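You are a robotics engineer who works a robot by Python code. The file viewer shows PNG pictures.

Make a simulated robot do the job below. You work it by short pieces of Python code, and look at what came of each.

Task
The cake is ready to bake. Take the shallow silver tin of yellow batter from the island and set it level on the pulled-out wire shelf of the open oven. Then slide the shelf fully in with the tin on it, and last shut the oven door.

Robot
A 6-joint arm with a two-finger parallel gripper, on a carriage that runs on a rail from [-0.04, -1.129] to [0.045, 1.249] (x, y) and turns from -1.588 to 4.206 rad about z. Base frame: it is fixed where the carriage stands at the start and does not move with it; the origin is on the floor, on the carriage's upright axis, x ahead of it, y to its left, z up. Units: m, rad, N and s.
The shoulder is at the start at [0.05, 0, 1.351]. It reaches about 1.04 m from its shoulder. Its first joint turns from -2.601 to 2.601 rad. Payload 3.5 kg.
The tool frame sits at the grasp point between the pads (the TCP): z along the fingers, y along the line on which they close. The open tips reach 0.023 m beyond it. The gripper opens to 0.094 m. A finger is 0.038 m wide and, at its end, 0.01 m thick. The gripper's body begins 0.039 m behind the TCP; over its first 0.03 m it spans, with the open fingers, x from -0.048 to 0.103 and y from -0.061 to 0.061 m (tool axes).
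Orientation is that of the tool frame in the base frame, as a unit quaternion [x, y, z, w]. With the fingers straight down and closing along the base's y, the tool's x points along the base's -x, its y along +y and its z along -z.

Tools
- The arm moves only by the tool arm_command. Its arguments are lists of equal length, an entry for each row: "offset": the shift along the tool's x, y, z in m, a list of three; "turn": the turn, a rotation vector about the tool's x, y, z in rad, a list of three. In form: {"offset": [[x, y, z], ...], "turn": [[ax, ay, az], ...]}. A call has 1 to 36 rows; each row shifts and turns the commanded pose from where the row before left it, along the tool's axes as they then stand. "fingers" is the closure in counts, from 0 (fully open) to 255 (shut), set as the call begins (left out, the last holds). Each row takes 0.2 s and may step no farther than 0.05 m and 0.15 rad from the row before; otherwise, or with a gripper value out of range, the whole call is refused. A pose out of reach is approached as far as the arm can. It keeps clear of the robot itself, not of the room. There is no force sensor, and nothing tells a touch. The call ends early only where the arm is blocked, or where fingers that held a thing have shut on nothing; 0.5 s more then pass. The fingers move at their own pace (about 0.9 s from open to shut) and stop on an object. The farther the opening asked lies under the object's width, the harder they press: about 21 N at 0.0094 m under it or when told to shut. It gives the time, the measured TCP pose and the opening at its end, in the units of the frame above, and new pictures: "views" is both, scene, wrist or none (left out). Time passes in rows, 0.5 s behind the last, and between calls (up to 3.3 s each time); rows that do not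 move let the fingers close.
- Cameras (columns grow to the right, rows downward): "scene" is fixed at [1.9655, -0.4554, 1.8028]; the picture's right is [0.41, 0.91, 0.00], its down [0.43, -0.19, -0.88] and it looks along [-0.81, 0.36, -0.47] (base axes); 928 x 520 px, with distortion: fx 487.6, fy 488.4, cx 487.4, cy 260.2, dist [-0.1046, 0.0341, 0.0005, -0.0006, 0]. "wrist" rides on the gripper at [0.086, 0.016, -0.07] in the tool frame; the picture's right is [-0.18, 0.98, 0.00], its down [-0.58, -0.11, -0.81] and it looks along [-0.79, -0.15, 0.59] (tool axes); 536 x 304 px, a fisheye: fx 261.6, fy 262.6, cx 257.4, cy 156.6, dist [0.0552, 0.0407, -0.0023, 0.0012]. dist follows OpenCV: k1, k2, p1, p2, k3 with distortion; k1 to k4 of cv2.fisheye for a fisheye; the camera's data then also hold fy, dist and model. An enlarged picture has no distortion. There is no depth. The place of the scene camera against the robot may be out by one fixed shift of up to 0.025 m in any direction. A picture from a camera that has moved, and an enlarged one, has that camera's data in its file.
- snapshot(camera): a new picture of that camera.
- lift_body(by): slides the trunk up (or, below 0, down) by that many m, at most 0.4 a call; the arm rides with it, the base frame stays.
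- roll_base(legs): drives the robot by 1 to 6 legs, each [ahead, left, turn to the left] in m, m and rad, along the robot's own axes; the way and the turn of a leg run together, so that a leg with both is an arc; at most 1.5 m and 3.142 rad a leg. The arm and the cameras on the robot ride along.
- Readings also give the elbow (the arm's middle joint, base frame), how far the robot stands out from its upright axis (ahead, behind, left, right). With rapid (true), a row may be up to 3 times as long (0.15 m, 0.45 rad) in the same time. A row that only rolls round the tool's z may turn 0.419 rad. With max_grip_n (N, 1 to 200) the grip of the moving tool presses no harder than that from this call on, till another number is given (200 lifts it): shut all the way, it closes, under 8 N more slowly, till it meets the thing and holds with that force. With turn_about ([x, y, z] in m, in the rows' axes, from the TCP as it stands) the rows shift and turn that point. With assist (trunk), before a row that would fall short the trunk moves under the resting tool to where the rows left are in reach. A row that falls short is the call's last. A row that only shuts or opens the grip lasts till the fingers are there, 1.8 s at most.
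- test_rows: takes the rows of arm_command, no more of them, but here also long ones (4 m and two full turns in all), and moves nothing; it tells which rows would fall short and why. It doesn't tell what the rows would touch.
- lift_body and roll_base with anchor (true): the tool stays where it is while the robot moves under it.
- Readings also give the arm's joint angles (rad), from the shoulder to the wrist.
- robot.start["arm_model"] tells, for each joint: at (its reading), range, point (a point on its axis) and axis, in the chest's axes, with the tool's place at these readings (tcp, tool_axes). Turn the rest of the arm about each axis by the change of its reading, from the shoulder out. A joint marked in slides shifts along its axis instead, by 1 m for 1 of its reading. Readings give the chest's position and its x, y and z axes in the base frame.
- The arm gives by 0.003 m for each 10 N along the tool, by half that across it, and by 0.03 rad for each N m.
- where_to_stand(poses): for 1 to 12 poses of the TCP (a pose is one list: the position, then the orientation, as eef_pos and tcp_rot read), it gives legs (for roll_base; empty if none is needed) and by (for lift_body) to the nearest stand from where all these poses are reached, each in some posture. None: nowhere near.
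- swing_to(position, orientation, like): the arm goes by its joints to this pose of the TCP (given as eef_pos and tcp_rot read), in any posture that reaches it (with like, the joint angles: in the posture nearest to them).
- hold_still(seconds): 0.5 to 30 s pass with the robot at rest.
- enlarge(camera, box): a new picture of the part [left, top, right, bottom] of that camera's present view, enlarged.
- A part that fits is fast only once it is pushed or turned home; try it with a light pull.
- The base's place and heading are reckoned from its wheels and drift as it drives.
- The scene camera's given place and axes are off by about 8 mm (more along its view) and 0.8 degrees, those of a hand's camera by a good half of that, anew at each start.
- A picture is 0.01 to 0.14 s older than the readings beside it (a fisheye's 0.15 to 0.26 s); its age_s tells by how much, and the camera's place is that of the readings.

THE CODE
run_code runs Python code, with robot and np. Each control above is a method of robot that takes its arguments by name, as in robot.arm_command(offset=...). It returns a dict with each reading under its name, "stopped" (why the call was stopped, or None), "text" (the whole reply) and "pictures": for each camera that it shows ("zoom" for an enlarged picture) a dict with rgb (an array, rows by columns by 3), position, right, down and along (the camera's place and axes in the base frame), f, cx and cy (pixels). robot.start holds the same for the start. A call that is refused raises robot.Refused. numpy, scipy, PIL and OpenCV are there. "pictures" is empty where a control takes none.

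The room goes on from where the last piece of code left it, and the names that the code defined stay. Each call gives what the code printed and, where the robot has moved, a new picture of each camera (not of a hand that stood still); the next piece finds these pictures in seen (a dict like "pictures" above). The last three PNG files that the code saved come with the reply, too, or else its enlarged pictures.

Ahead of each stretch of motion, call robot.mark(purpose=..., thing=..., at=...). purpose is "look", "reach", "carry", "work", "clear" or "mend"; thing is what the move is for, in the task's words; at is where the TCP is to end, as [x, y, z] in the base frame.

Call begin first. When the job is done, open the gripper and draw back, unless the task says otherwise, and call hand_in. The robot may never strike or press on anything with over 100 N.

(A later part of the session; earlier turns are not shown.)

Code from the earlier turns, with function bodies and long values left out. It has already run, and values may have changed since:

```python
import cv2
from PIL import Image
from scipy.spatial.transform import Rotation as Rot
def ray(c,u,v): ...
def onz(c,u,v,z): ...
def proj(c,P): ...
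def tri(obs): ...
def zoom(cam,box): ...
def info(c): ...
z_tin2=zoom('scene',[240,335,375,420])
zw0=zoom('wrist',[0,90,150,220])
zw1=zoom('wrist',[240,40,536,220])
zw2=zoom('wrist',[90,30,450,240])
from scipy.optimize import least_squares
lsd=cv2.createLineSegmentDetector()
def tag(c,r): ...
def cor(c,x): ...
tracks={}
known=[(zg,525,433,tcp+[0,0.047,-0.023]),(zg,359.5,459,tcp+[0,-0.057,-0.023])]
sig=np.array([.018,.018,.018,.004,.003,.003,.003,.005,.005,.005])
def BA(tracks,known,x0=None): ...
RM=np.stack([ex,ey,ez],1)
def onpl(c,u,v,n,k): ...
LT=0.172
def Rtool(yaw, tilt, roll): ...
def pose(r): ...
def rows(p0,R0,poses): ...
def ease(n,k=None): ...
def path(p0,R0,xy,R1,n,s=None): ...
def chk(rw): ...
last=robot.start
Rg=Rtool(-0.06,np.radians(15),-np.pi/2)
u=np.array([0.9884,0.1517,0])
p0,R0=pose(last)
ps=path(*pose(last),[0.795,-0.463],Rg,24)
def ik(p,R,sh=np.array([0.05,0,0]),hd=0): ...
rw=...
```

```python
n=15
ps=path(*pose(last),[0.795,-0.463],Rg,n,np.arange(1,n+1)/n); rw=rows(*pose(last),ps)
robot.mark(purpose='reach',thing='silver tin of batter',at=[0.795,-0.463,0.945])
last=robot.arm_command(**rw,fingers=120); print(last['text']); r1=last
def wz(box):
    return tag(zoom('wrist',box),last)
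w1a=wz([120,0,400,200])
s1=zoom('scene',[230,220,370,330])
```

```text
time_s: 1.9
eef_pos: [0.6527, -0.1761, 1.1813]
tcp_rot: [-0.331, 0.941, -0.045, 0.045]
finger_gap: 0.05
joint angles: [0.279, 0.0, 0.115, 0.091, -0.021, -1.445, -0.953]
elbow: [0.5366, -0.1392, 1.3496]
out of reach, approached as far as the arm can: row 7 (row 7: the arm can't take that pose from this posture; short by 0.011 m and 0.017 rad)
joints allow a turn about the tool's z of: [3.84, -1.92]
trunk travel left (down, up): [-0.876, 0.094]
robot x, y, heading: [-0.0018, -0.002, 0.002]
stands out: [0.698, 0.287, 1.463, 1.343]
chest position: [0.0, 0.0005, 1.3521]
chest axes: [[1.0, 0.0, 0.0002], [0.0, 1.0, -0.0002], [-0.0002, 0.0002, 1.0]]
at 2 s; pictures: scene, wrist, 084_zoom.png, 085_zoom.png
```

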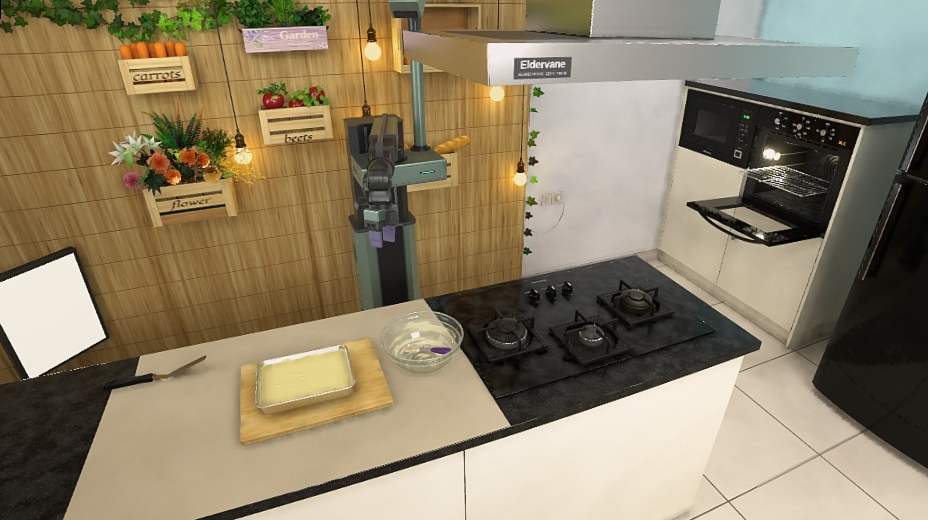

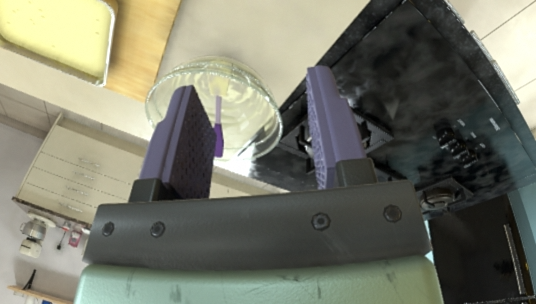

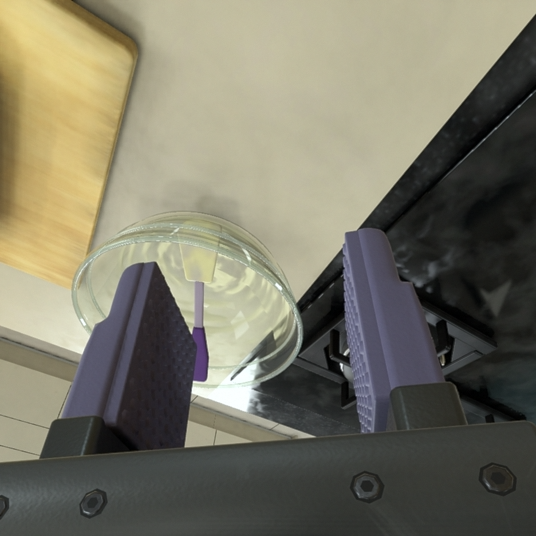

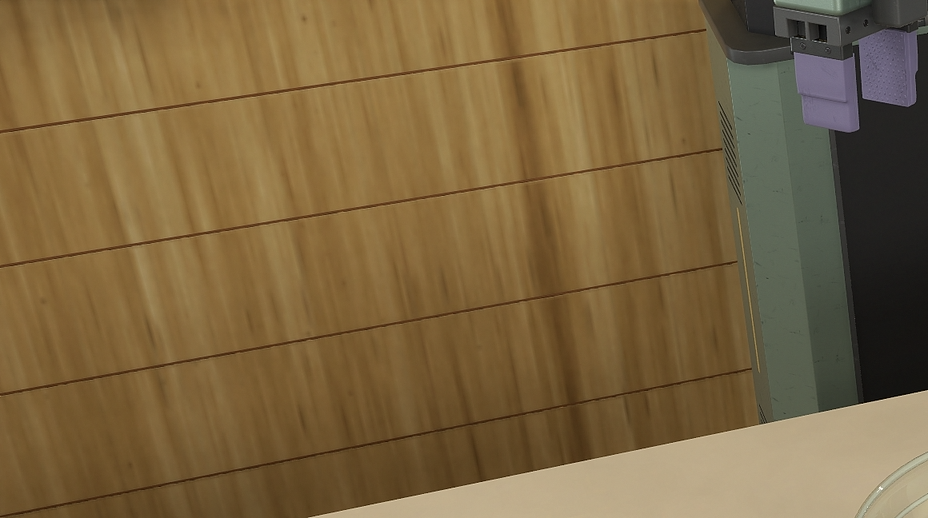

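```python
w1b=wz([0,0,130,100]); print(info(w1b))
s1=zoom('scene',[335,190,435,260])
p0,R0=pose(last); print(ik(p0,R0), ps[6][0])
def tr(nm,pl):
    rw=rows(p0,R0,pl); print(nm,robot.test_rows(**rw)['text'][:140])
n=12
base=path(p0,R0,[0.795,-0.463],Rg,n)
for dz in (-0.004,-0.002,-0.001,-0.0005,0,0.0005,0.001,0.002,0.004):
    tr(dz,[(p+[0,0,dz],R) for p,R in base])
tr('transl',path(p0,R0,[0.795,-0.463],R0,n))
sh=np.array([0.05,0,0])
tr('yaw',[(sh+Rot.from_rotvec([0,0,-0.5*t]).apply(p0-sh),Rot.from_rotvec([0,0,-0.5*t])*R0) for t in ease(n)])
Image.fromarray(w1b['rgb']).save('a.png');Image.fromarray(s1['rgb']).save('b.png')
```

```text
{'position': array([ 0.568 , -0.2143,  1.2447]), 'right': array([-0.4651,  0.8791, -0.1035]), 'down': array([0.4255, 0.3246, 0.8447]), 'along': array([ 0.7763,  0.3488, -0.5252]), 'f': 576.5, 'cx': 839.9, 'cy': 589.7, 'age_s': 0.215, 'Rt': array([[-0.7766, -0.6195,  0.1146],
       [-0.6276,  0.7766, -0.0549],
       [-0.0549, -0.1146, -0.9919]]), 'tcp': array([ 0.6527, -0.1761,  1.1813])}
[ 0.2784  0.6063 -0.0215 -1.4452 -0.9535  1.3519] [ 0.6572 -0.185   1.1812]
-0.004 would fall short: row 1 (row 1: the arm can't take that pose from this posture; short by 0.005 m and 0.017 rad; another posture of the arm r
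-0.002 every row is in reach
-0.001 every row is in reach
-0.0005 would fall short: row 12 (row 12: the arm is stretched; short by 0.008 m and 0.017 rad; no clear posture reaches the last pose from here; wi
0 would fall short: row 8 (row 8: the arm can't take that pose from this posture; short by 0.012 m and 0.035 rad; no clear posture reaches the
0.0005 would fall short: row 8 (row 8: the arm can't take that pose from this posture; short by 0.024 m and 0.07 rad; no clear posture reaches the 
0.001 would fall short: row 2 (row 2: the arm can't take that pose from this posture; short by 0.018 m and 0.052 rad; no clear posture reaches the
0.002 would fall short: row 1 (row 1: the arm can't take that pose from this posture; short by 0.006 m and 0.017 rad; no clear posture reaches the
0.004 would fall short: row 1 (row 1: the arm can't take that pose from this posture; short by 0.008 m and 0.017 rad; no clear posture reaches the
transl would fall short: row 8 (row 8: the arm can't take that pose from this posture; short by 0.01 m and 0.0 rad; no clear posture reaches the la
yaw would fall short: row 8 (row 8: the arm can't take that pose from this posture; short by 0.035 m and 0.052 rad; no clear posture reaches the
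at 2 s; pictures: scene, wrist, a.png, b.png
```

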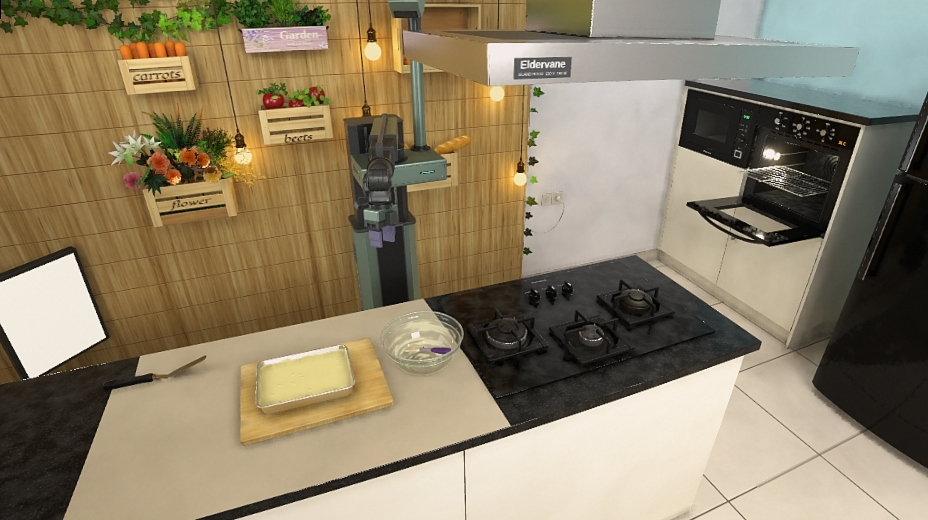

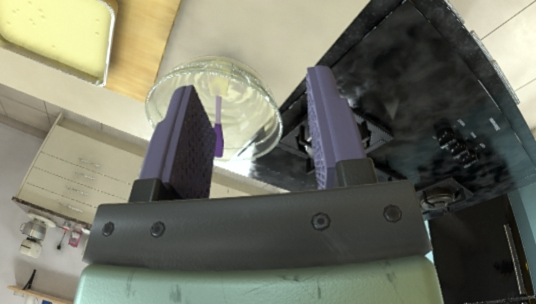

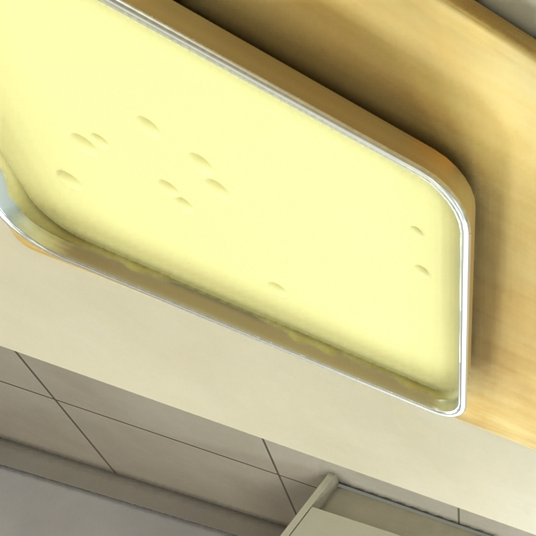

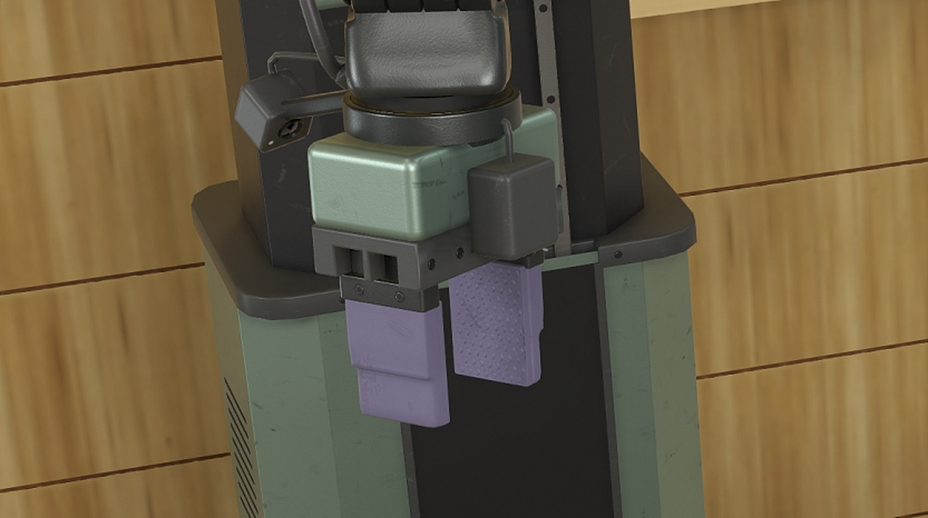

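```python
for k,p in dict(b1=(147,125),b2=(199,160),b3=(216,187),b4=(168,186),b5=(82,141),b6=(67,178)).items(): tracks[k].append((w1b,*p))
tracks['b7']=[(w1b,276,287),(z_tin2,484,327)];tracks['b8']=[(w1b,417,231),(z_tin2,654,149)];tracks['b9']=[(w1b,422,271),(z_tin2,663,182)]
p1,R1=pose(r1)
known+= [(s1,492,380,p1+R1.apply([0,0.025,0.023])),(s1,399,421,p1+R1.apply([0,-0.035,0.023]))]
X,P,s,sd=BA(tracks,known); print(X,sd[:13],s.cost,s.fun[-8:]); print(P)
from PIL import ImageDraw
def rrect(cx,cy,yaw,a,b,r,z,n=10):
    pts=[]
    for i,(sx,sy) in enumerate([(1,1),(-1,1),(-1,-1),(1,-1)]):
        for t in np.linspace(i*np.pi/2,(i+1)*np.pi/2,n): pts.append([sx*(a-r)+r*np.cos(t),sy*(b-r)+r*np.sin(t),0])
    pts.append(pts[0]); return Rot.from_rotvec([0,0,yaw]).apply(pts)+[cx,cy,z]
def sdf(p,cx,cy,yaw,a,b,r):
    q=np.abs(Rot.from_rotvec([0,0,-yaw]).apply(p-[cx,cy,0])[:2])-[a-r,b-r]
    return np.linalg.norm(np.maximum(q,0))+min(q.max(),0)-r
rimobs=[(z_tin2,p) for p in [(300,138),(500,97),(640,67),(700,66),(730,175),(750,270),(735,299),(600,333),(400,388),(220,432),(170,432),(158,400),(163,280),(168,195),(185,169)]]+[(w1b,p) for p in [(125,6),(300,105),(420,172),(455,205),(465,260),(463,380),(455,412),(400,398),(200,318),(60,260)]]+[(zw0,p) for p in [(200,276),(350,264),(158,285),(230,331),(325,369)]]
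def fitrim(obs):
    s=least_squares(lambda q:[sdf(onz(cor(c,X),*p,q[6]),*q[:6])*1000 for c,p in obs],[0.89,-0.466,-0.06,0.09,0.12,0.02,0.94]); print(s.x,np.round(s.fun,1)); return s.x
T=fitrim(rimobs)
def over(c,curves,fn,sc=1,cols=('red','cyan','lime','magenta','blue','orange')):
    im=Image.fromarray(c['rgb']); im=im.resize((im.width*sc,im.height*sc),Image.LANCZOS); d=ImageDraw.Draw(im)
    for i,cv in enumerate(curves):
        uv=(proj(cor(c,X),cv)+0.5)*sc-0.5; d.line([tuple(p) for p in uv],fill=cols[i%len(cols)],width=1)
    im.save(fn)
print('board',tri([(cor(w1a,X),136,45),(cor(z_tin2,X),845,14)]))
over(z_tin2,[rrect(*T),rrect(*T[:3],T[3]-0.008,T[4]-0.008,T[5]-0.005,0.897)],'a.png',2)
over(w1b,[rrect(*T),rrect(*T[:3],T[3]-0.008,T[4]-0.008,T[5]-0.005,0.897)],'b.png',2)
over(zw0,[rrect(*T),rrect(*T[:3],T[3]-0.008,T[4]-0.008,T[5]-0.005,0.897)],'c.png',2)
```

```text
[ 0.0296  0.0089  0.0012  0.0035  0.0054  0.0063  0.0009  0.0133 -0.0128
 -0.0096] [0.0077 0.0043 0.0034 0.0032 0.002  0.002  0.0019 0.003  0.0028 0.0035
 0.0031 0.0026 0.0032] 21.19188190496543 [-0.7164  0.3452 -0.0225  0.5733 -0.7714  0.0194 -0.3638 -0.0799]
{'b0': array([ 0.8412, -0.5552,  0.9217]), 'b1': array([ 0.868 , -0.5033,  0.9225]), 'b2': array([ 0.8752, -0.4844,  0.9224]), 'b3': array([ 0.8883, -0.4809,  0.9223]), 'b4': array([ 0.904 , -0.5072,  0.9225]), 'b5': array([ 0.8987, -0.5415,  0.9227]), 'b6': array([ 0.9304, -0.5603,  0.9237]), 'kR': array([0.7415, 0.3234, 0.9134]), 'kS': array([0.7456, 0.3885, 0.9153]), 'kL': array([0.7483, 0.4577, 0.9168]), 'E': array([0.646 , 0.4191, 0.8844]), 'e': array([0.6429, 0.3663, 0.8867]), 'b7': array([ 0.9486, -0.4673,  0.9233]), 'b8': array([ 0.8535, -0.3783,  0.9217]), 'b9': array([ 0.8806, -0.3781,  0.9221])}
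[ 0.8946 -0.4721 -0.0453  0.0959  0.1222  0.0222  0.9368] [-0.7 -2.8 -3.4 -0.9 -0.6 -1.4 -0.7 -4.  -0.8 -1.3 -0.5 -0.  -0.2 -1.
 -0.   1.   0.3  0.3  1.2  1.2  1.2 -0.2  1.2  5.   5.6  2.5  3.3 -1.2
  1.5 -4.5]
board (array([ 0.7412, -0.2658,  0.8911]), [0.0002, 0.0002])
at 2 s; pictures: a.png, b.png, c.png
```

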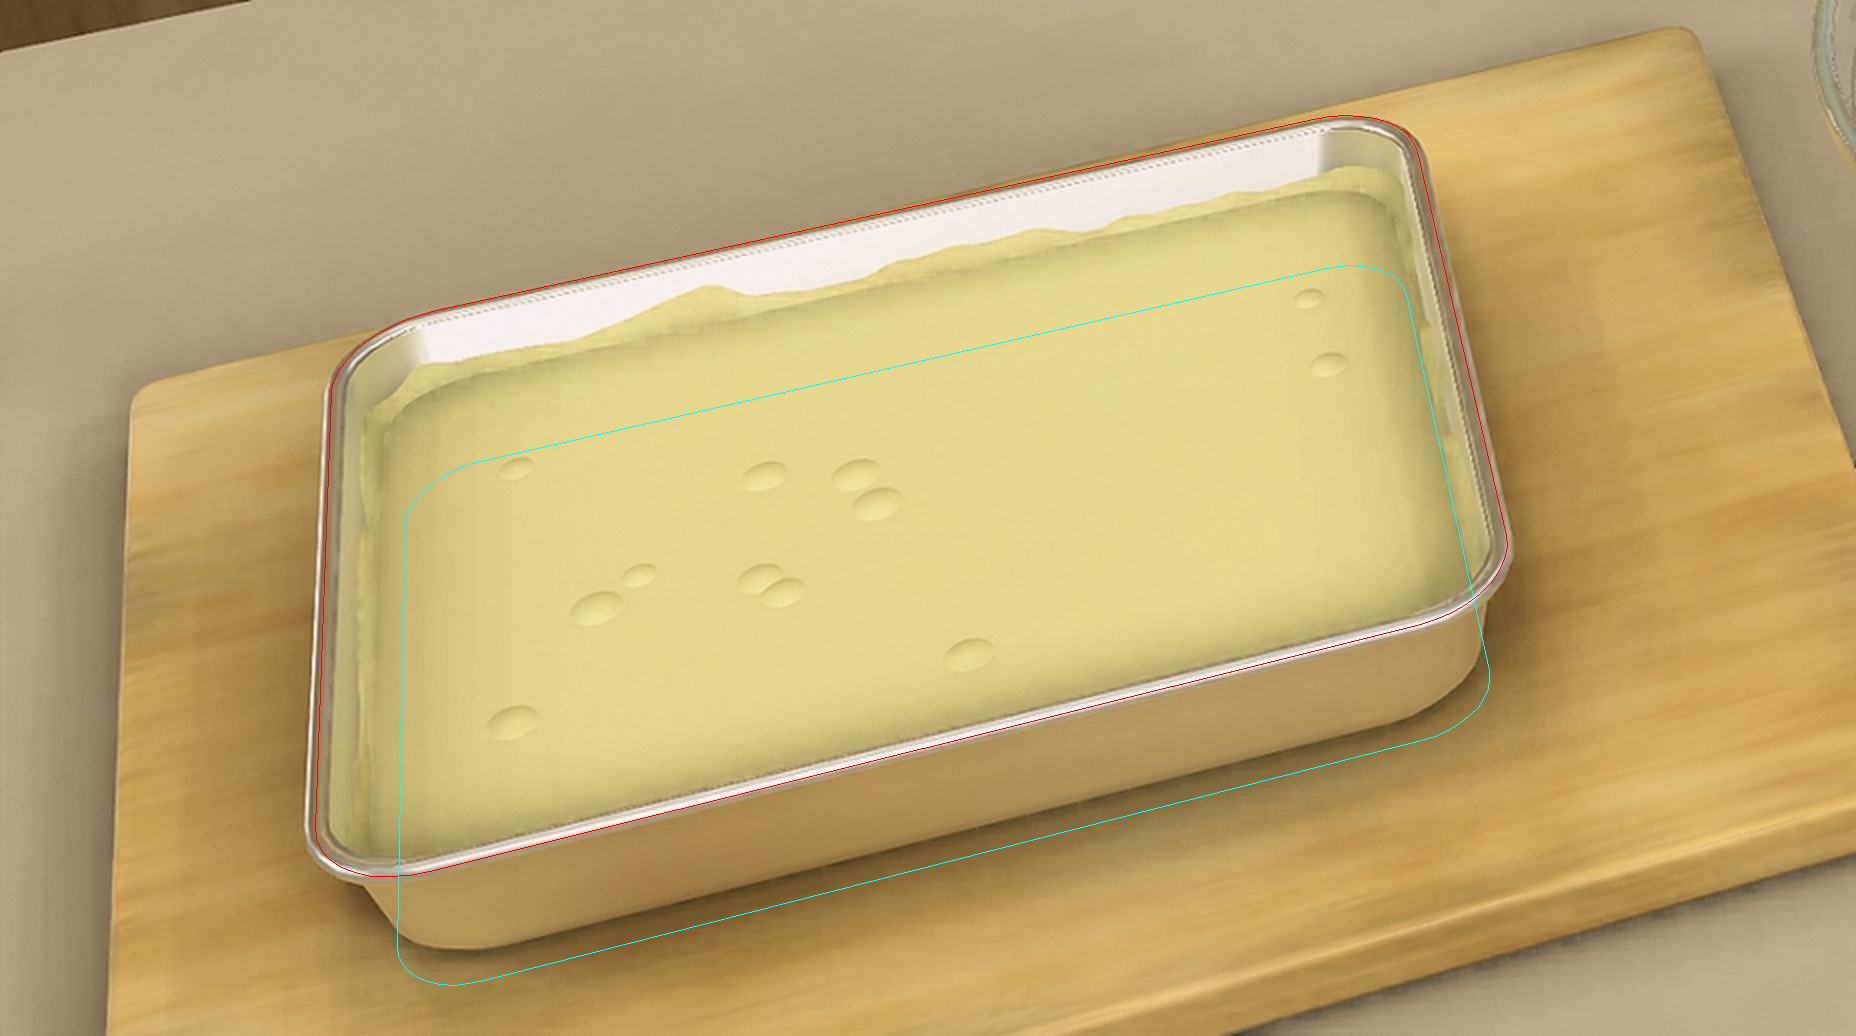

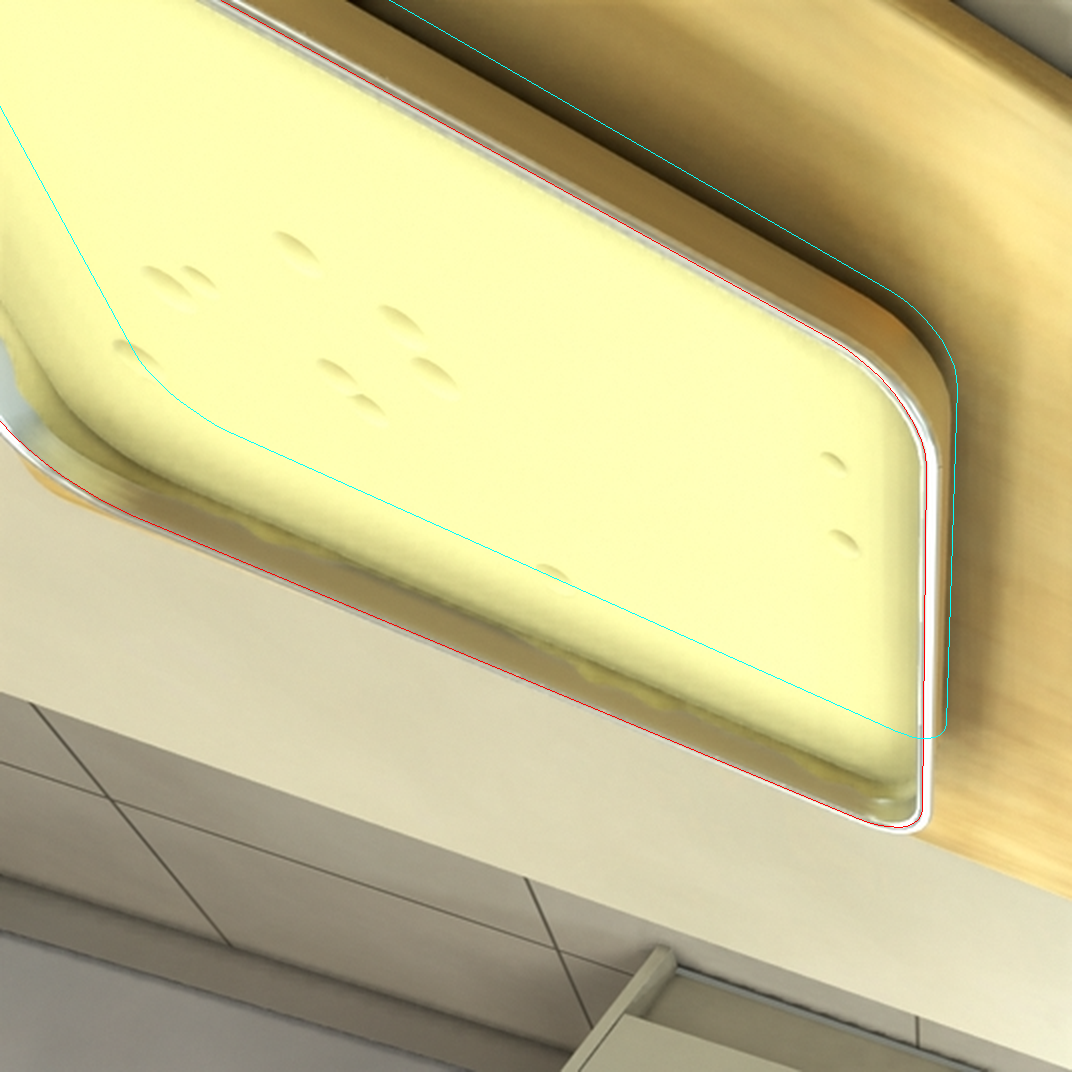

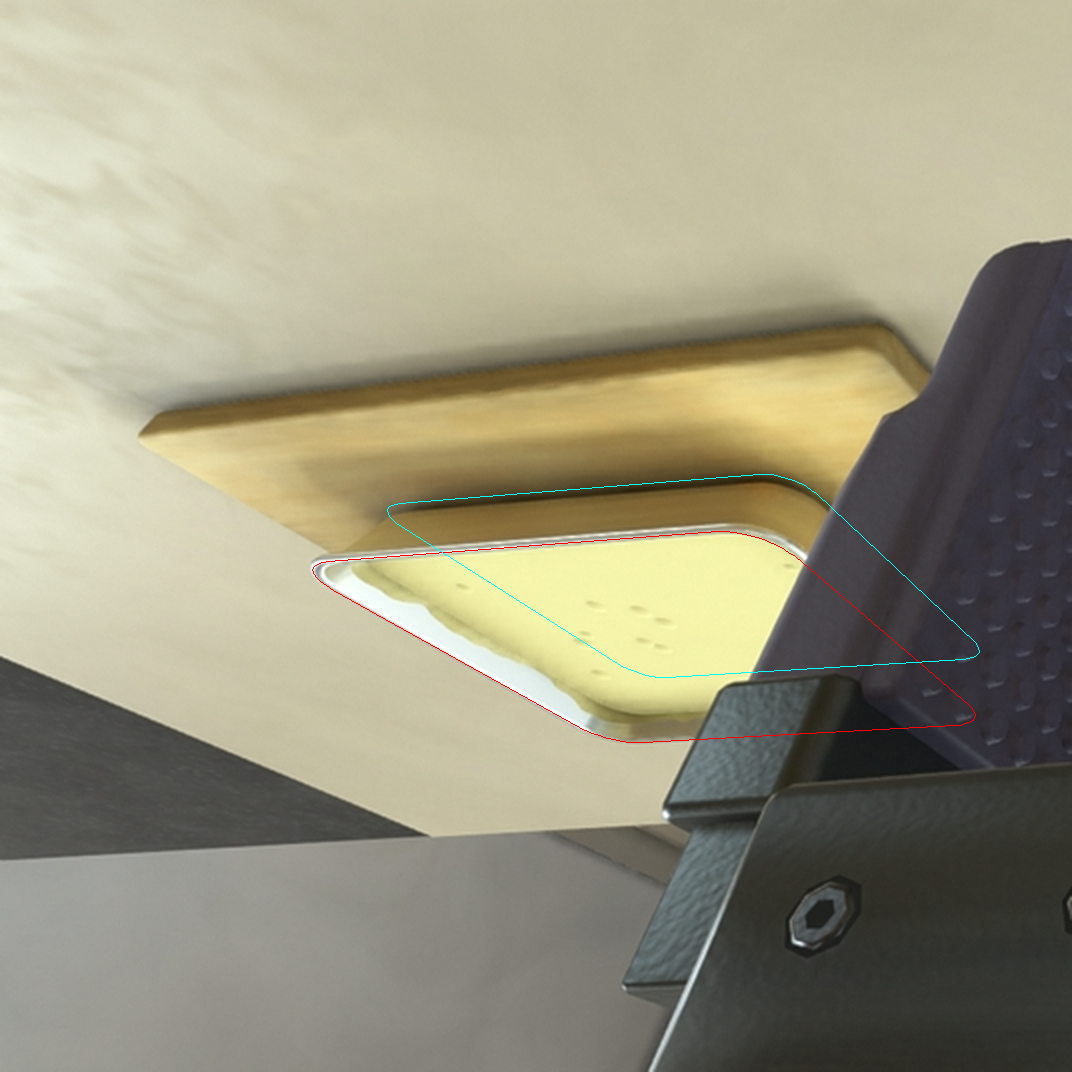

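```python
wt1=[wz(b) for b in ([0,0,180,180],[0,124,180,304],[356,0,536,180],[356,124,536,304],[200,0,400,200])]
w1k=wz([410,100,500,190])
def plan(pl,st=None,lo=-0.004,hi=0.004,verbose=True):
    p0,R0=st or pose(last); dzs=np.arange(lo,hi+1e-6,0.0005); ok=[]
    for dz in dzs:
        ok.append(robot.test_rows(**rows(p0,R0,[(p+[0,0,dz],R) for p,R in pl]))['text'].startswith('every'))
    ok=np.array(ok)
    if verbose: print('dz ok:',np.round(dzs[ok]*1000,1))
    if not ok.any():
        print(robot.test_rows(**rows(p0,R0,pl))['text']); return None
    dz=np.median(dzs[ok]); rw=rows(p0,R0,[(p+[0,0,dz],R) for p,R in pl])
    if verbose: print('max step',np.linalg.norm(rw['offset'],axis=1).max().round(4),np.linalg.norm(rw['turn'],axis=1).max().round(3),len(pl))
    return rw
Rg=Rtool(-0.055,np.radians(18),-np.pi/2)
rw=plan(path(*pose(last),[0.795,-0.465],Rg,11))
if rw:
    robot.mark(purpose='reach',thing='silver tin of batter',at=[0.795,-0.465,0.945])
    last=robot.arm_command(**rw); print(last['text']); r2=last
    w2a=wz([100,0,330,130])
    s2=zoom('scene',[240,220,340,300])
```

```text
dz ok: [-3.5 -3.  -2.5 -2.  -1.5 -1.  -0.5]
max step 0.039 0.101 11
time_s: 4.5
eef_pos: [0.7916, -0.4652, 1.1867]
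tcp_rot: [-0.679, 0.717, -0.114, 0.105]
finger_gap: 0.05
joint angles: [0.59, 0.0, 0.227, 0.204, 0.161, -1.304, -2.129]
elbow: [0.6566, -0.4055, 1.3508]
joints allow a turn about the tool's z of: [5.061, -0.873]
trunk travel left (down, up): [-0.876, 0.094]
robot x, y, heading: [-0.0018, -0.002, 0.002]
stands out: [0.834, 0.287, 1.464, 1.343]
chest position: [0.0003, 0.0002, 1.3518]
chest axes: [[1.0, 0.0, 0.0], [0.0, 1.0, 0.0], [0.0, 0.0, 1.0]]
at 5 s; pictures: scene, wrist, 106_zoom.png, 125_zoom.png, 126_zoom.png
```

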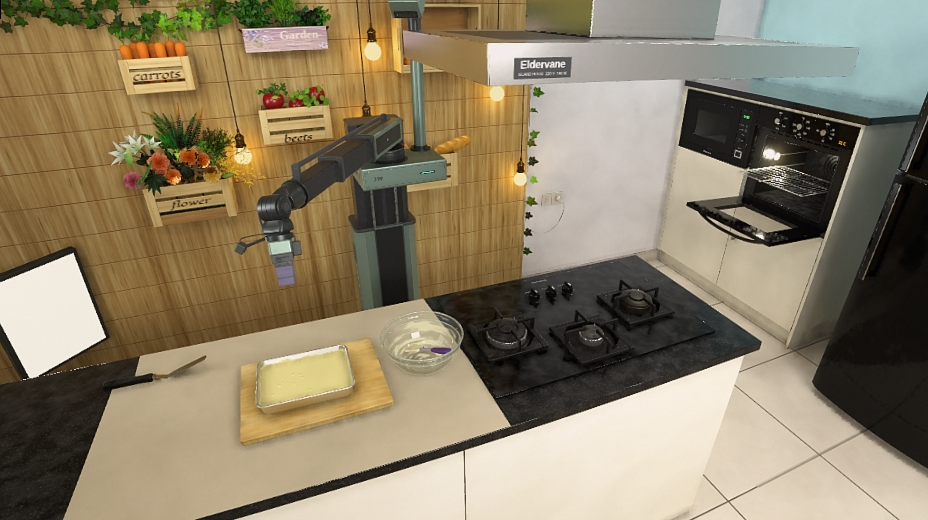

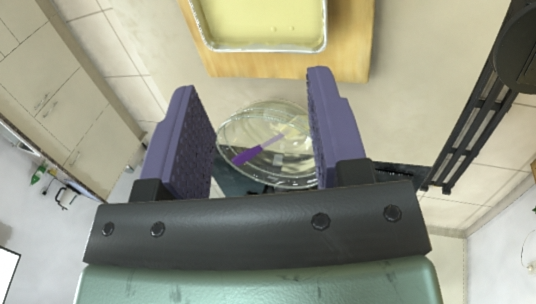

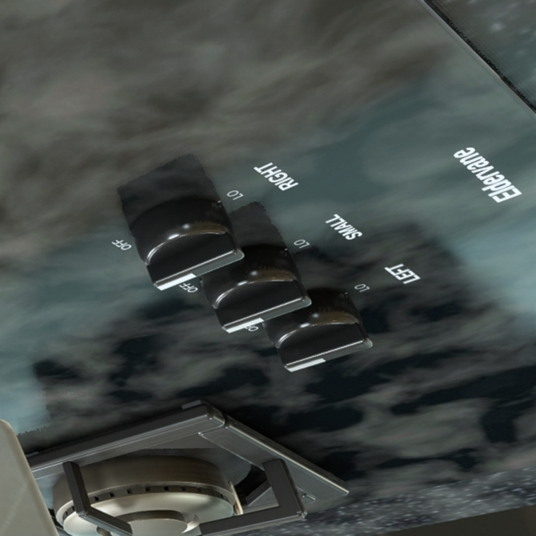

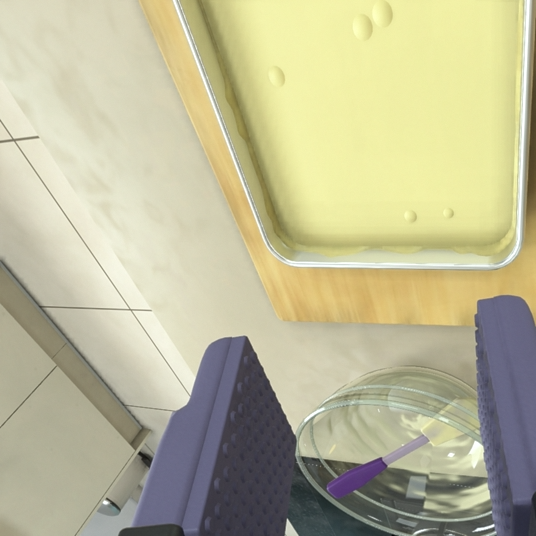

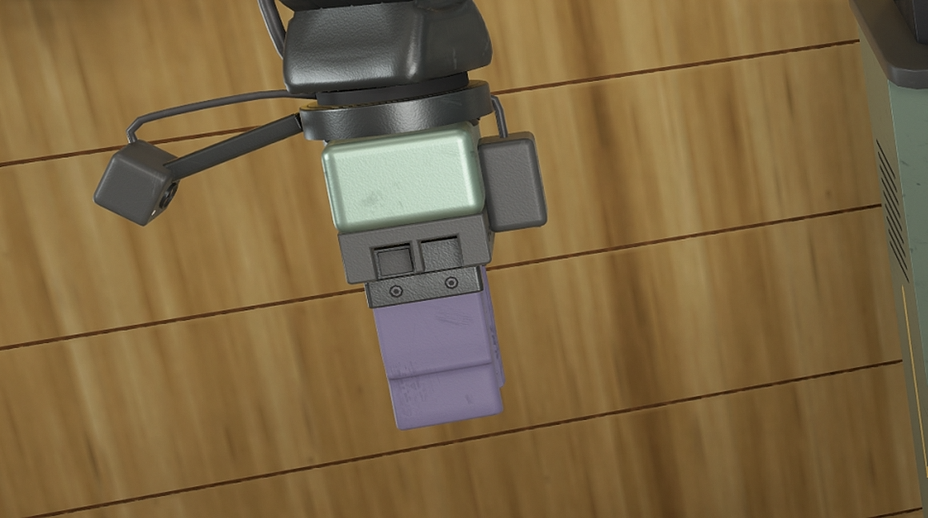

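```python
wt2=[wz(b) for b in ([0,0,180,180],[0,124,180,304],[356,0,536,180],[356,124,536,304])]
for k in list(tracks):
    if k[0]=='b': tracks[k]=[o for o in tracks[k] if o[0] is not w1b]
for k,p in dict(b2=(382,14),b3=(362,27),b7=(276,75),b8=(448,213),b9=(410,216)).items(): tracks[k].append((w2a,*p))
for k,p in dict(kR=(175,282),kS=(244,325),kL=(306,364),E=(509,193),e=(464,154)).items(): tracks[k].append((w1k,*p))
p2,R2=pose(r2); known.append((s2,450.5,421,p2+R2.apply([0,-0.035,0.023])))
rimobs+=[(w2a,p) for p in [(178,3),(225,130),(268,245),(295,264),(400,266),(495,267),(517,248),(523,130),(528,5)]]
def segs(ts,minl=70):
    out=[]
    for t in ts:
        g=cv2.cvtColor(t['rgb'],cv2.COLOR_RGB2GRAY); L=lsd.detect(g)[0].reshape(-1,4)
        for l in L:
            ln=np.hypot(l[2]-l[0],l[3]-l[1])
            if ln<minl or min(l[0],l[2])>528 or max(l[0],l[2])<8 or max(l[1],l[3])<8 or min(l[1],l[3])>528: continue
            a,b=ray(t,l[0],l[1])[1],ray(t,l[2],l[3])[1]; n=np.cross(a,b); out.append((n/np.linalg.norm(n),ln,t['Rt']))
    return out
def manh(SG):
    x=np.zeros(3); Nn=np.array([s[2].T@s[0] for s in SG]); Rts=np.array([s[2] for s in SG]); Lw=np.array([s[1] for s in SG])/100
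    g=lambda x:np.einsum('nij,nj->ni',Rts,Rot.from_rotvec(x).apply(Nn))@RM
    for th in (0.03,0.015,0.008):
        D=np.abs(g(x));k=D.argmin(1);ok=(D.min(1)<th)&(np.sort(D,1)[:,1]>0.05)
        s=least_squares(lambda x:(g(x)[np.arange(len(k)),k]*Lw)[ok],x,loss='soft_l1',f_scale=0.002);x=s.x
    return x,[int(((k==i)&ok).sum()) for i in range(3)],np.std(s.fun)
print(manh(segs(wt1)),manh(segs(wt2)),manh(segs([zw1,zw2])));mw=manh(segs(wt1+wt2+[zw1,zw2]));print(mw)
def BA2(extra=None,q0=[]):
    names=list(tracks); x0=np.zeros(10); nq=len(q0)
    P0=np.array([tri([(cor(c,x0),u,v) for c,u,v in tracks[n]])[0] for n in names])
    def f(p):
        x=p[:10];q=p[10:10+nq];P=p[10+nq:].reshape(-1,3);r=[x/sig,(x[7:10]-mw[0])/0.002]
        for n,pp in zip(names,P):
            for c,u,v in tracks[n]: r.append((proj(cor(c,x),pp)[0]-[u,v])/(2.5 if 'Rt' in c else 2.5))
        for c,u,v,pp in known: r.append((proj(cor(c,x),pp)[0]-[u,v])/3)
        if extra: r.append(extra(x,q))
        return np.concatenate(r)
    s=least_squares(f,np.r_[x0,q0,P0.ravel()],x_scale=0.01,loss='soft_l1',max_nfev=25)
    sd=np.sqrt(np.diag(np.linalg.inv(s.jac.T@s.jac)))
    return s.x[:10],s.x[10:10+nq],dict(zip(names,s.x[10+nq:].reshape(-1,3))),s,sd
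X,T,P,s,sd=BA2(lambda x,q:np.array([sdf(onz(cor(c,x),*p,q[6]),*q[:6])/0.002 for c,p in rimobs]),T)
print(X,T,sd[:17],s.cost,np.round(s.fun[-len(rimobs):],1),P,sep='\n')
```

```text
(array([0.0016, 0.001 , 0.0036]), [18, 46, 10], np.float64(0.0030294982640646177)) (array([ 0.011 , -0.0076, -0.0011]), [18, 77, 16], np.float64(0.0024711419464127082)) (array([ 0.0029, -0.0068, -0.0045]), [4, 28, 7], np.float64(0.004115196991188109))
(array([ 0.0053, -0.0071, -0.0027]), [27, 147, 30], np.float64(0.005559298520195314))
[ 0.0318  0.0064  0.0023  0.0024  0.0012  0.0027  0.0008  0.0072 -0.0084
 -0.0018]
[ 0.8917 -0.4739 -0.0511  0.0941  0.1217  0.0184  0.9337]
[0.0049 0.0042 0.0024 0.0031 0.0018 0.0017 0.0013 0.0018 0.0022 0.0019
 0.0014 0.0016 0.0097 0.001  0.0009 0.0034 0.0021]
43.887885047749435
[ 0.8 -0.1 -0.2  0.   0.4  0.2 -0.  -1.2  0.7  0.6 -0.1  0.2  0.2  0.
  0.3 -1.3 -1.8 -1.9 -1.2  0.6  0.7  1.5  3.9  5.5  5.4  2.7  2.4 -0.3
 -0.4 -3.5 -2.4 -2.2 -2.1 -0.9 -0.6 -0.4  0.1  0.3  0.4]
{'b0': array([ 0.837 , -0.557 ,  0.9179]), 'b1': array([ 0.863 , -0.5047,  0.9178]), 'b2': array([ 0.8716, -0.4858,  0.9187]), 'b3': array([ 0.8839, -0.4825,  0.9183]), 'b4': array([ 0.8996, -0.5086,  0.9182]), 'b5': array([ 0.8927, -0.5435,  0.9172]), 'b6': array([ 0.9242, -0.5624,  0.9177]), 'kR': array([0.754 , 0.3175, 0.9212]), 'kS': array([0.7552, 0.3837, 0.9215]), 'kL': array([0.7572, 0.4526, 0.921 ]), 'E': array([0.6488, 0.4165, 0.8856]), 'e': array([0.6469, 0.3635, 0.8883]), 'b7': array([ 0.9436, -0.4693,  0.9183]), 'b8': array([ 0.8501, -0.3801,  0.9186]), 'b9': array([ 0.8767, -0.3802,  0.9188])}
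at 5 s; pictures: 129_zoom.png, 130_zoom.png, 131_zoom.png
```

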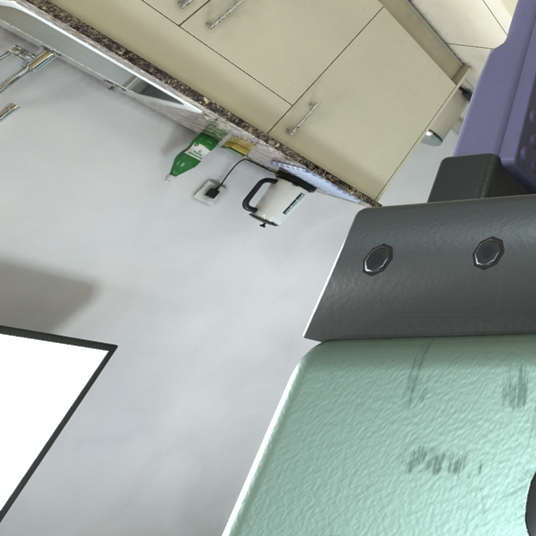

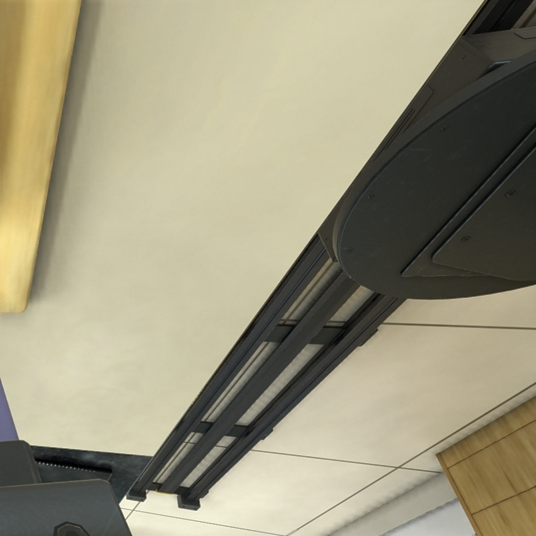

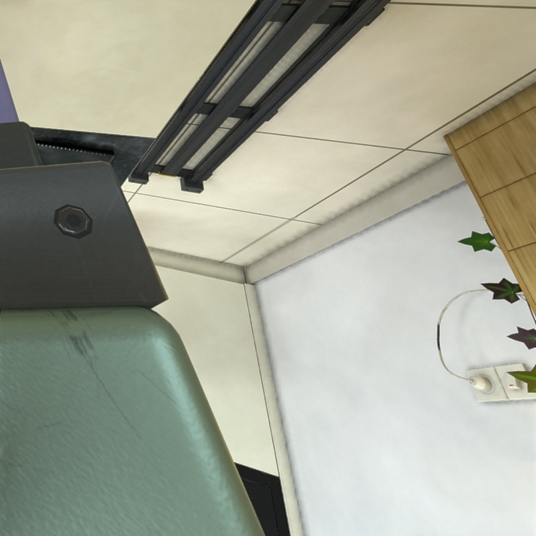

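```python
robot.mark(purpose='reach',thing='silver tin of batter',at=[0.795,-0.467,0.945])
last=robot.lift_body(by=-0.18); print(last['text']); r3=last
w3a=wz([40,0,300,200]); w3b=wz([220,0,380,160])
s3=zoom('scene',[235,310,375,420])
print(info(w3a))
```

```text
time_s: 7.1
eef_pos: [0.7927, -0.4663, 1.0074]
tcp_rot: [-0.68, 0.717, -0.114, 0.105]
finger_gap: 0.05
joint angles: [0.59, 0.0, 0.227, 0.204, 0.161, -1.302, -2.126]
elbow: [0.6598, -0.4069, 1.1712]
trunk travel left (down, up): [-0.696, 0.274]
robot x, y, heading: [-0.0018, -0.002, 0.002]
stands out: [0.835, 0.287, 1.464, 1.343]
chest position: [-0.0002, 0.0003, 1.172]
chest axes: [[1.0, 0.0, 0.0], [0.0, 1.0, 0.0], [0.0, 0.0, 1.0]]
{'position': array([ 0.751 , -0.5491,  1.0686]), 'right': array([-0.9241,  0.2368, -0.3002]), 'down': array([-0.109 ,  0.5894,  0.8005]), 'along': array([ 0.3664,  0.7724, -0.5187]), 'f': 409.7, 'cx': 461.5, 'cy': 391.8, 'age_s': 0.202, 'Rt': array([[-0.0536, -0.9507,  0.3055],
       [-0.9986,  0.0497, -0.0207],
       [ 0.0045, -0.3061, -0.952 ]]), 'tcp': array([ 0.7927, -0.4663,  1.0074])}
at 7 s; pictures: scene, wrist, 133_zoom.png, 134_zoom.png, 135_zoom.png
```

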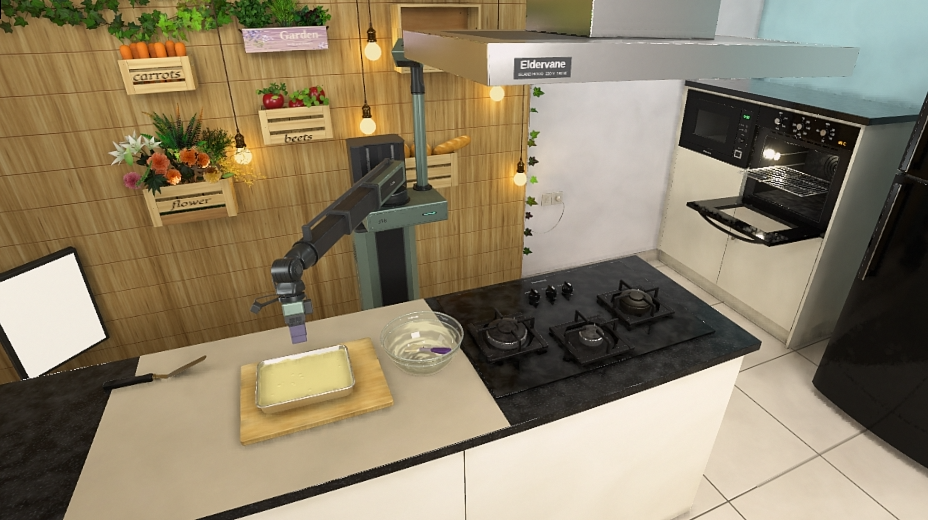

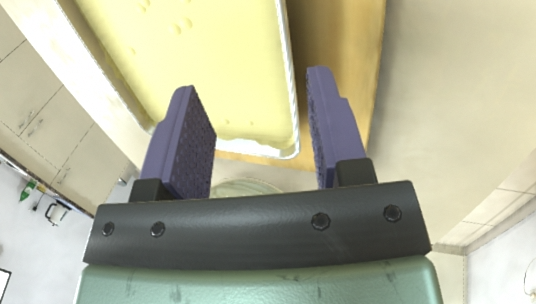

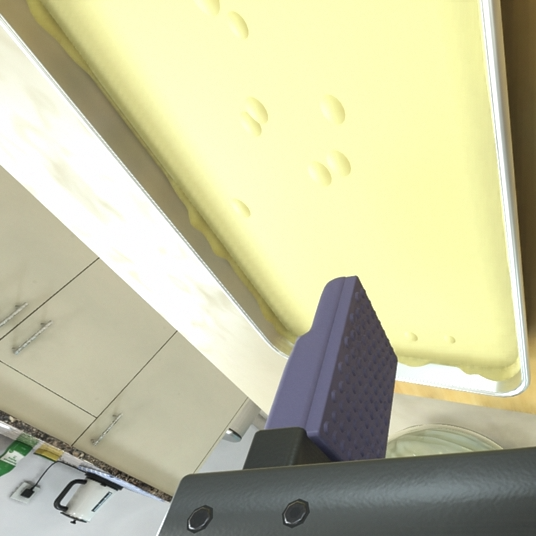

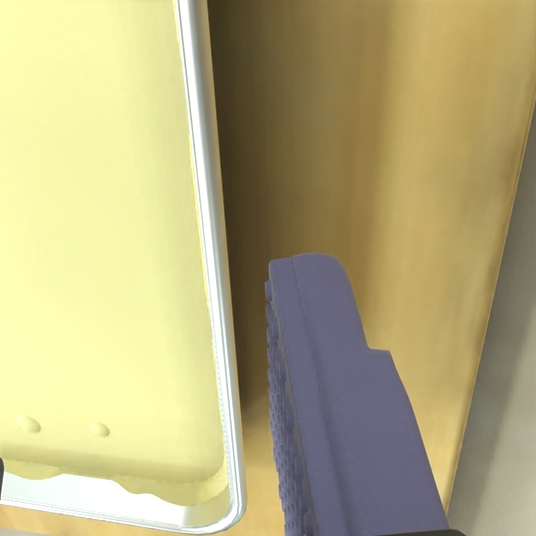

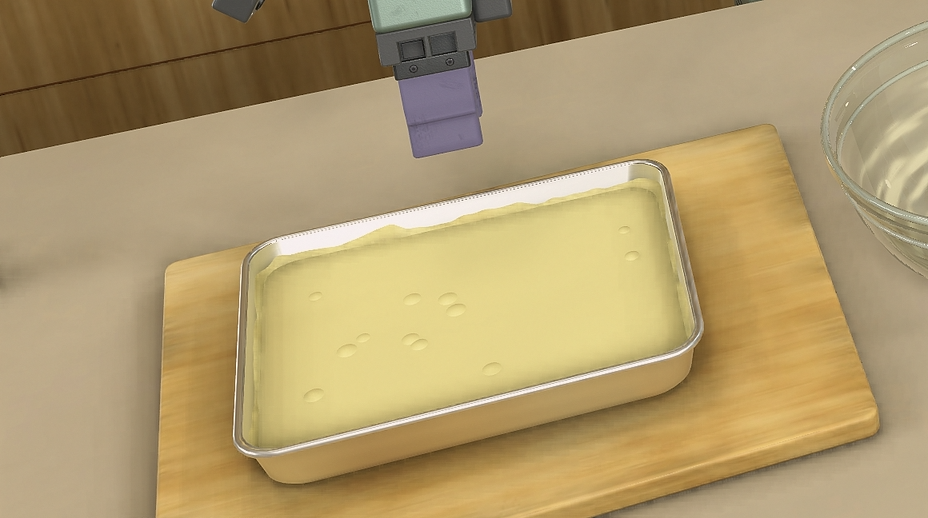

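```python
for k,p in dict(b1=(332,110),b2=(338,163),b3=(319,173),b4=(255,111),b7=(239,208)).items(): tracks[k].append((w3a,*p))
tracks['b8'].append((w3b,99,429));tracks['b9'].append((w3b,27,424))
p3,R3=pose(r3); known.append((s3,448.5,151.5,p3+R3.apply([0,-0.035,0.023])))
rimobs=[o for o in rimobs if o[0] is not w1b and o[0] is not zw0]+[(w3b,p) for p in [(195,3),(213,200),(232,400),(239,490),(200,530),(60,511)]]+[(w3a,p) for p in [(490,3),(508,200),(523,360),(100,137),(200,258)]]
for k in tracks: tracks[k]=[o for o in tracks[k] if o[0] is not w1k]
X,T,P,s,sd=BA2(lambda x,q:np.array([sdf(onz(cor(c,x),*p,q[6]),*q[:6])/0.001 for c,p in rimobs]),T)
print(X,T,sd[:17],s.cost,np.round(s.fun[-len(rimobs):],1),P,sep='\n')
bot=[(z_tin2,p) for p in [(300,462),(500,412),(680,366)]]+[(w1b,p) for p in [(178,2),(300,72),(430,147)]]+[(zw0,p) for p in [(220,254),(350,243)]]
for z in (0.895,0.90,0.905): print('bottom',z,[round(sdf(onz(cor(c,X),*p,z),*T[:6])*1000,1) for c,p in bot+[(z_tin2,(207,470)),(z_tin2,(738,331))]])
for z in (0.917,0.919,0.921): print('batter edge',z,[round(sdf(onz(cor(c,X),*p,z),*T[:6])*1000,1) for c,p in [(z_tin2,(505,130)),(z_tin2,(300,175)),(z_tin2,(188,330)),(z_tin2,(715,200)),(w3b,(120,477)),(w2a,(400,247))]])
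print('board',tri([(cor(w2a,X),280,320),(cor(s3,X),880,416)]))
w3c=wz([160,50,370,200])
tipc=[p3+R3.apply([[0.019,s_*0.025,-0.02],[0.019,s_*0.025,0.023],[-0.019,s_*0.025,0.023],[-0.019,s_*0.025,-0.02]]) for s_ in (-1,1)]
over(w3c,tipc+[rrect(*T)],'a.png',2)
zc=zoom('scene',[250,392,290,418]); Image.fromarray(zc['rgb']).save('b.png'); print(info(zc))
w3d=wz([260,0,310,50]); Image.fromarray(w3d['rgb']).save('c.png'); print(info(w3d))
```

```text
[ 0.0258  0.0062 -0.0006  0.0012  0.0006  0.0008 -0.0016  0.0043 -0.0087
 -0.0029]
[ 0.8892 -0.4725 -0.0564  0.0934  0.1219  0.0187  0.9337]
[0.0032 0.0033 0.0017 0.0026 0.0013 0.0014 0.0012 0.0015 0.002  0.0017
 0.001  0.001  0.0047 0.0004 0.0006 0.0019 0.0014]
20.19803169109933
[ 1.5  0.1  0.2 -0.3  0.2  0.   0.  -2.1  1.9  2.  -0.  -0.4  0.1 -0.1
  0.6  0.4  0.4  0.1 -0.7 -0.4 -0.6 -1.4 -1.5 -1.8  0.5  0.6  0.8  0.5
  1.   2.2 -0.2 -0.4 -0.6 -1.8 -1.8]
{'b0': array([ 0.8369, -0.5552,  0.9197]), 'b1': array([ 0.8634, -0.503 ,  0.9202]), 'b2': array([ 0.8715, -0.4845,  0.9206]), 'b3': array([ 0.8838, -0.4811,  0.9202]), 'b4': array([ 0.8994, -0.5069,  0.9201]), 'b5': array([ 0.8924, -0.5418,  0.919 ]), 'b6': array([ 0.9238, -0.5606,  0.9195]), 'kR': array([0.7466, 0.319 , 0.9165]), 'kS': array([0.751 , 0.3839, 0.9188]), 'kL': array([0.7539, 0.4524, 0.9201]), 'E': array([0.6513, 0.4154, 0.8878]), 'e': array([0.648 , 0.3624, 0.8896]), 'b7': array([ 0.9435, -0.468 ,  0.9205]), 'b8': array([ 0.8498, -0.3788,  0.9207]), 'b9': array([ 0.8765, -0.379 ,  0.921 ])}
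bottom 0.895 [np.float64(-11.7), np.float64(-11.8), np.float64(-12.6), np.float64(-20.5), np.float64(-20.3), np.float64(-20.4), np.float64(-13.8), np.float64(-13.8), np.float64(-12.0), np.float64(-9.0)]
bottom 0.9 [np.float64(-6.1), np.float64(-6.2), np.float64(-7.0), np.float64(-16.7), np.float64(-16.6), np.float64(-16.6), np.float64(-8.3), np.float64(-8.3), np.float64(-12.1), np.float64(-9.1)]
bottom 0.905 [np.float64(-0.5), np.float64(-0.6), np.float64(-1.4), np.float64(-13.0), np.float64(-12.8), np.float64(-12.9), np.float64(-2.9), np.float64(-2.8), np.float64(-8.6), np.float64(-8.4)]
batter edge 0.917 [np.float64(-4.3), np.float64(-4.6), np.float64(-7.2), np.float64(-8.0), np.float64(-0.6), np.float64(-4.8)]
batter edge 0.919 [np.float64(-7.0), np.float64(-7.3), np.float64(-7.7), np.float64(-8.1), np.float64(-3.3), np.float64(-6.0)]
batter edge 0.921 [np.float64(-9.7), np.float64(-10.0), np.float64(-8.1), np.float64(-8.2), np.float64(-6.0), np.float64(-7.3)]
board (array([ 1.0412, -0.2713,  0.8928]), [0.0002, 0.0002])
{'position': array([ 1.9655, -0.4554,  1.8028]), 'right': array([0.4061, 0.9138, 0.    ]), 'down': array([ 0.4297, -0.191 , -0.8825]), 'along': array([-0.8065,  0.3584, -0.4703]), 'f': 6844.5, 'cx': 3603.1, 'cy': -1827.9, 'age_s': 0.099}
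{'position': array([ 0.751 , -0.5491,  1.0686]), 'right': array([-0.9241,  0.2368, -0.3002]), 'down': array([-0.109 ,  0.5894,  0.8005]), 'along': array([ 0.3664,  0.7724, -0.5187]), 'f': 1999.5, 'cx': 32.3, 'cy': 1359.5, 'age_s': 0.202, 'Rt': array([[-0.0536, -0.9507,  0.3055],
       [-0.9986,  0.0497, -0.0207],
       [ 0.0045, -0.3061, -0.952 ]]), 'tcp': array([ 0.7927, -0.4663,  1.0074])}
at 7 s; pictures: a.png, b.png, c.png
```

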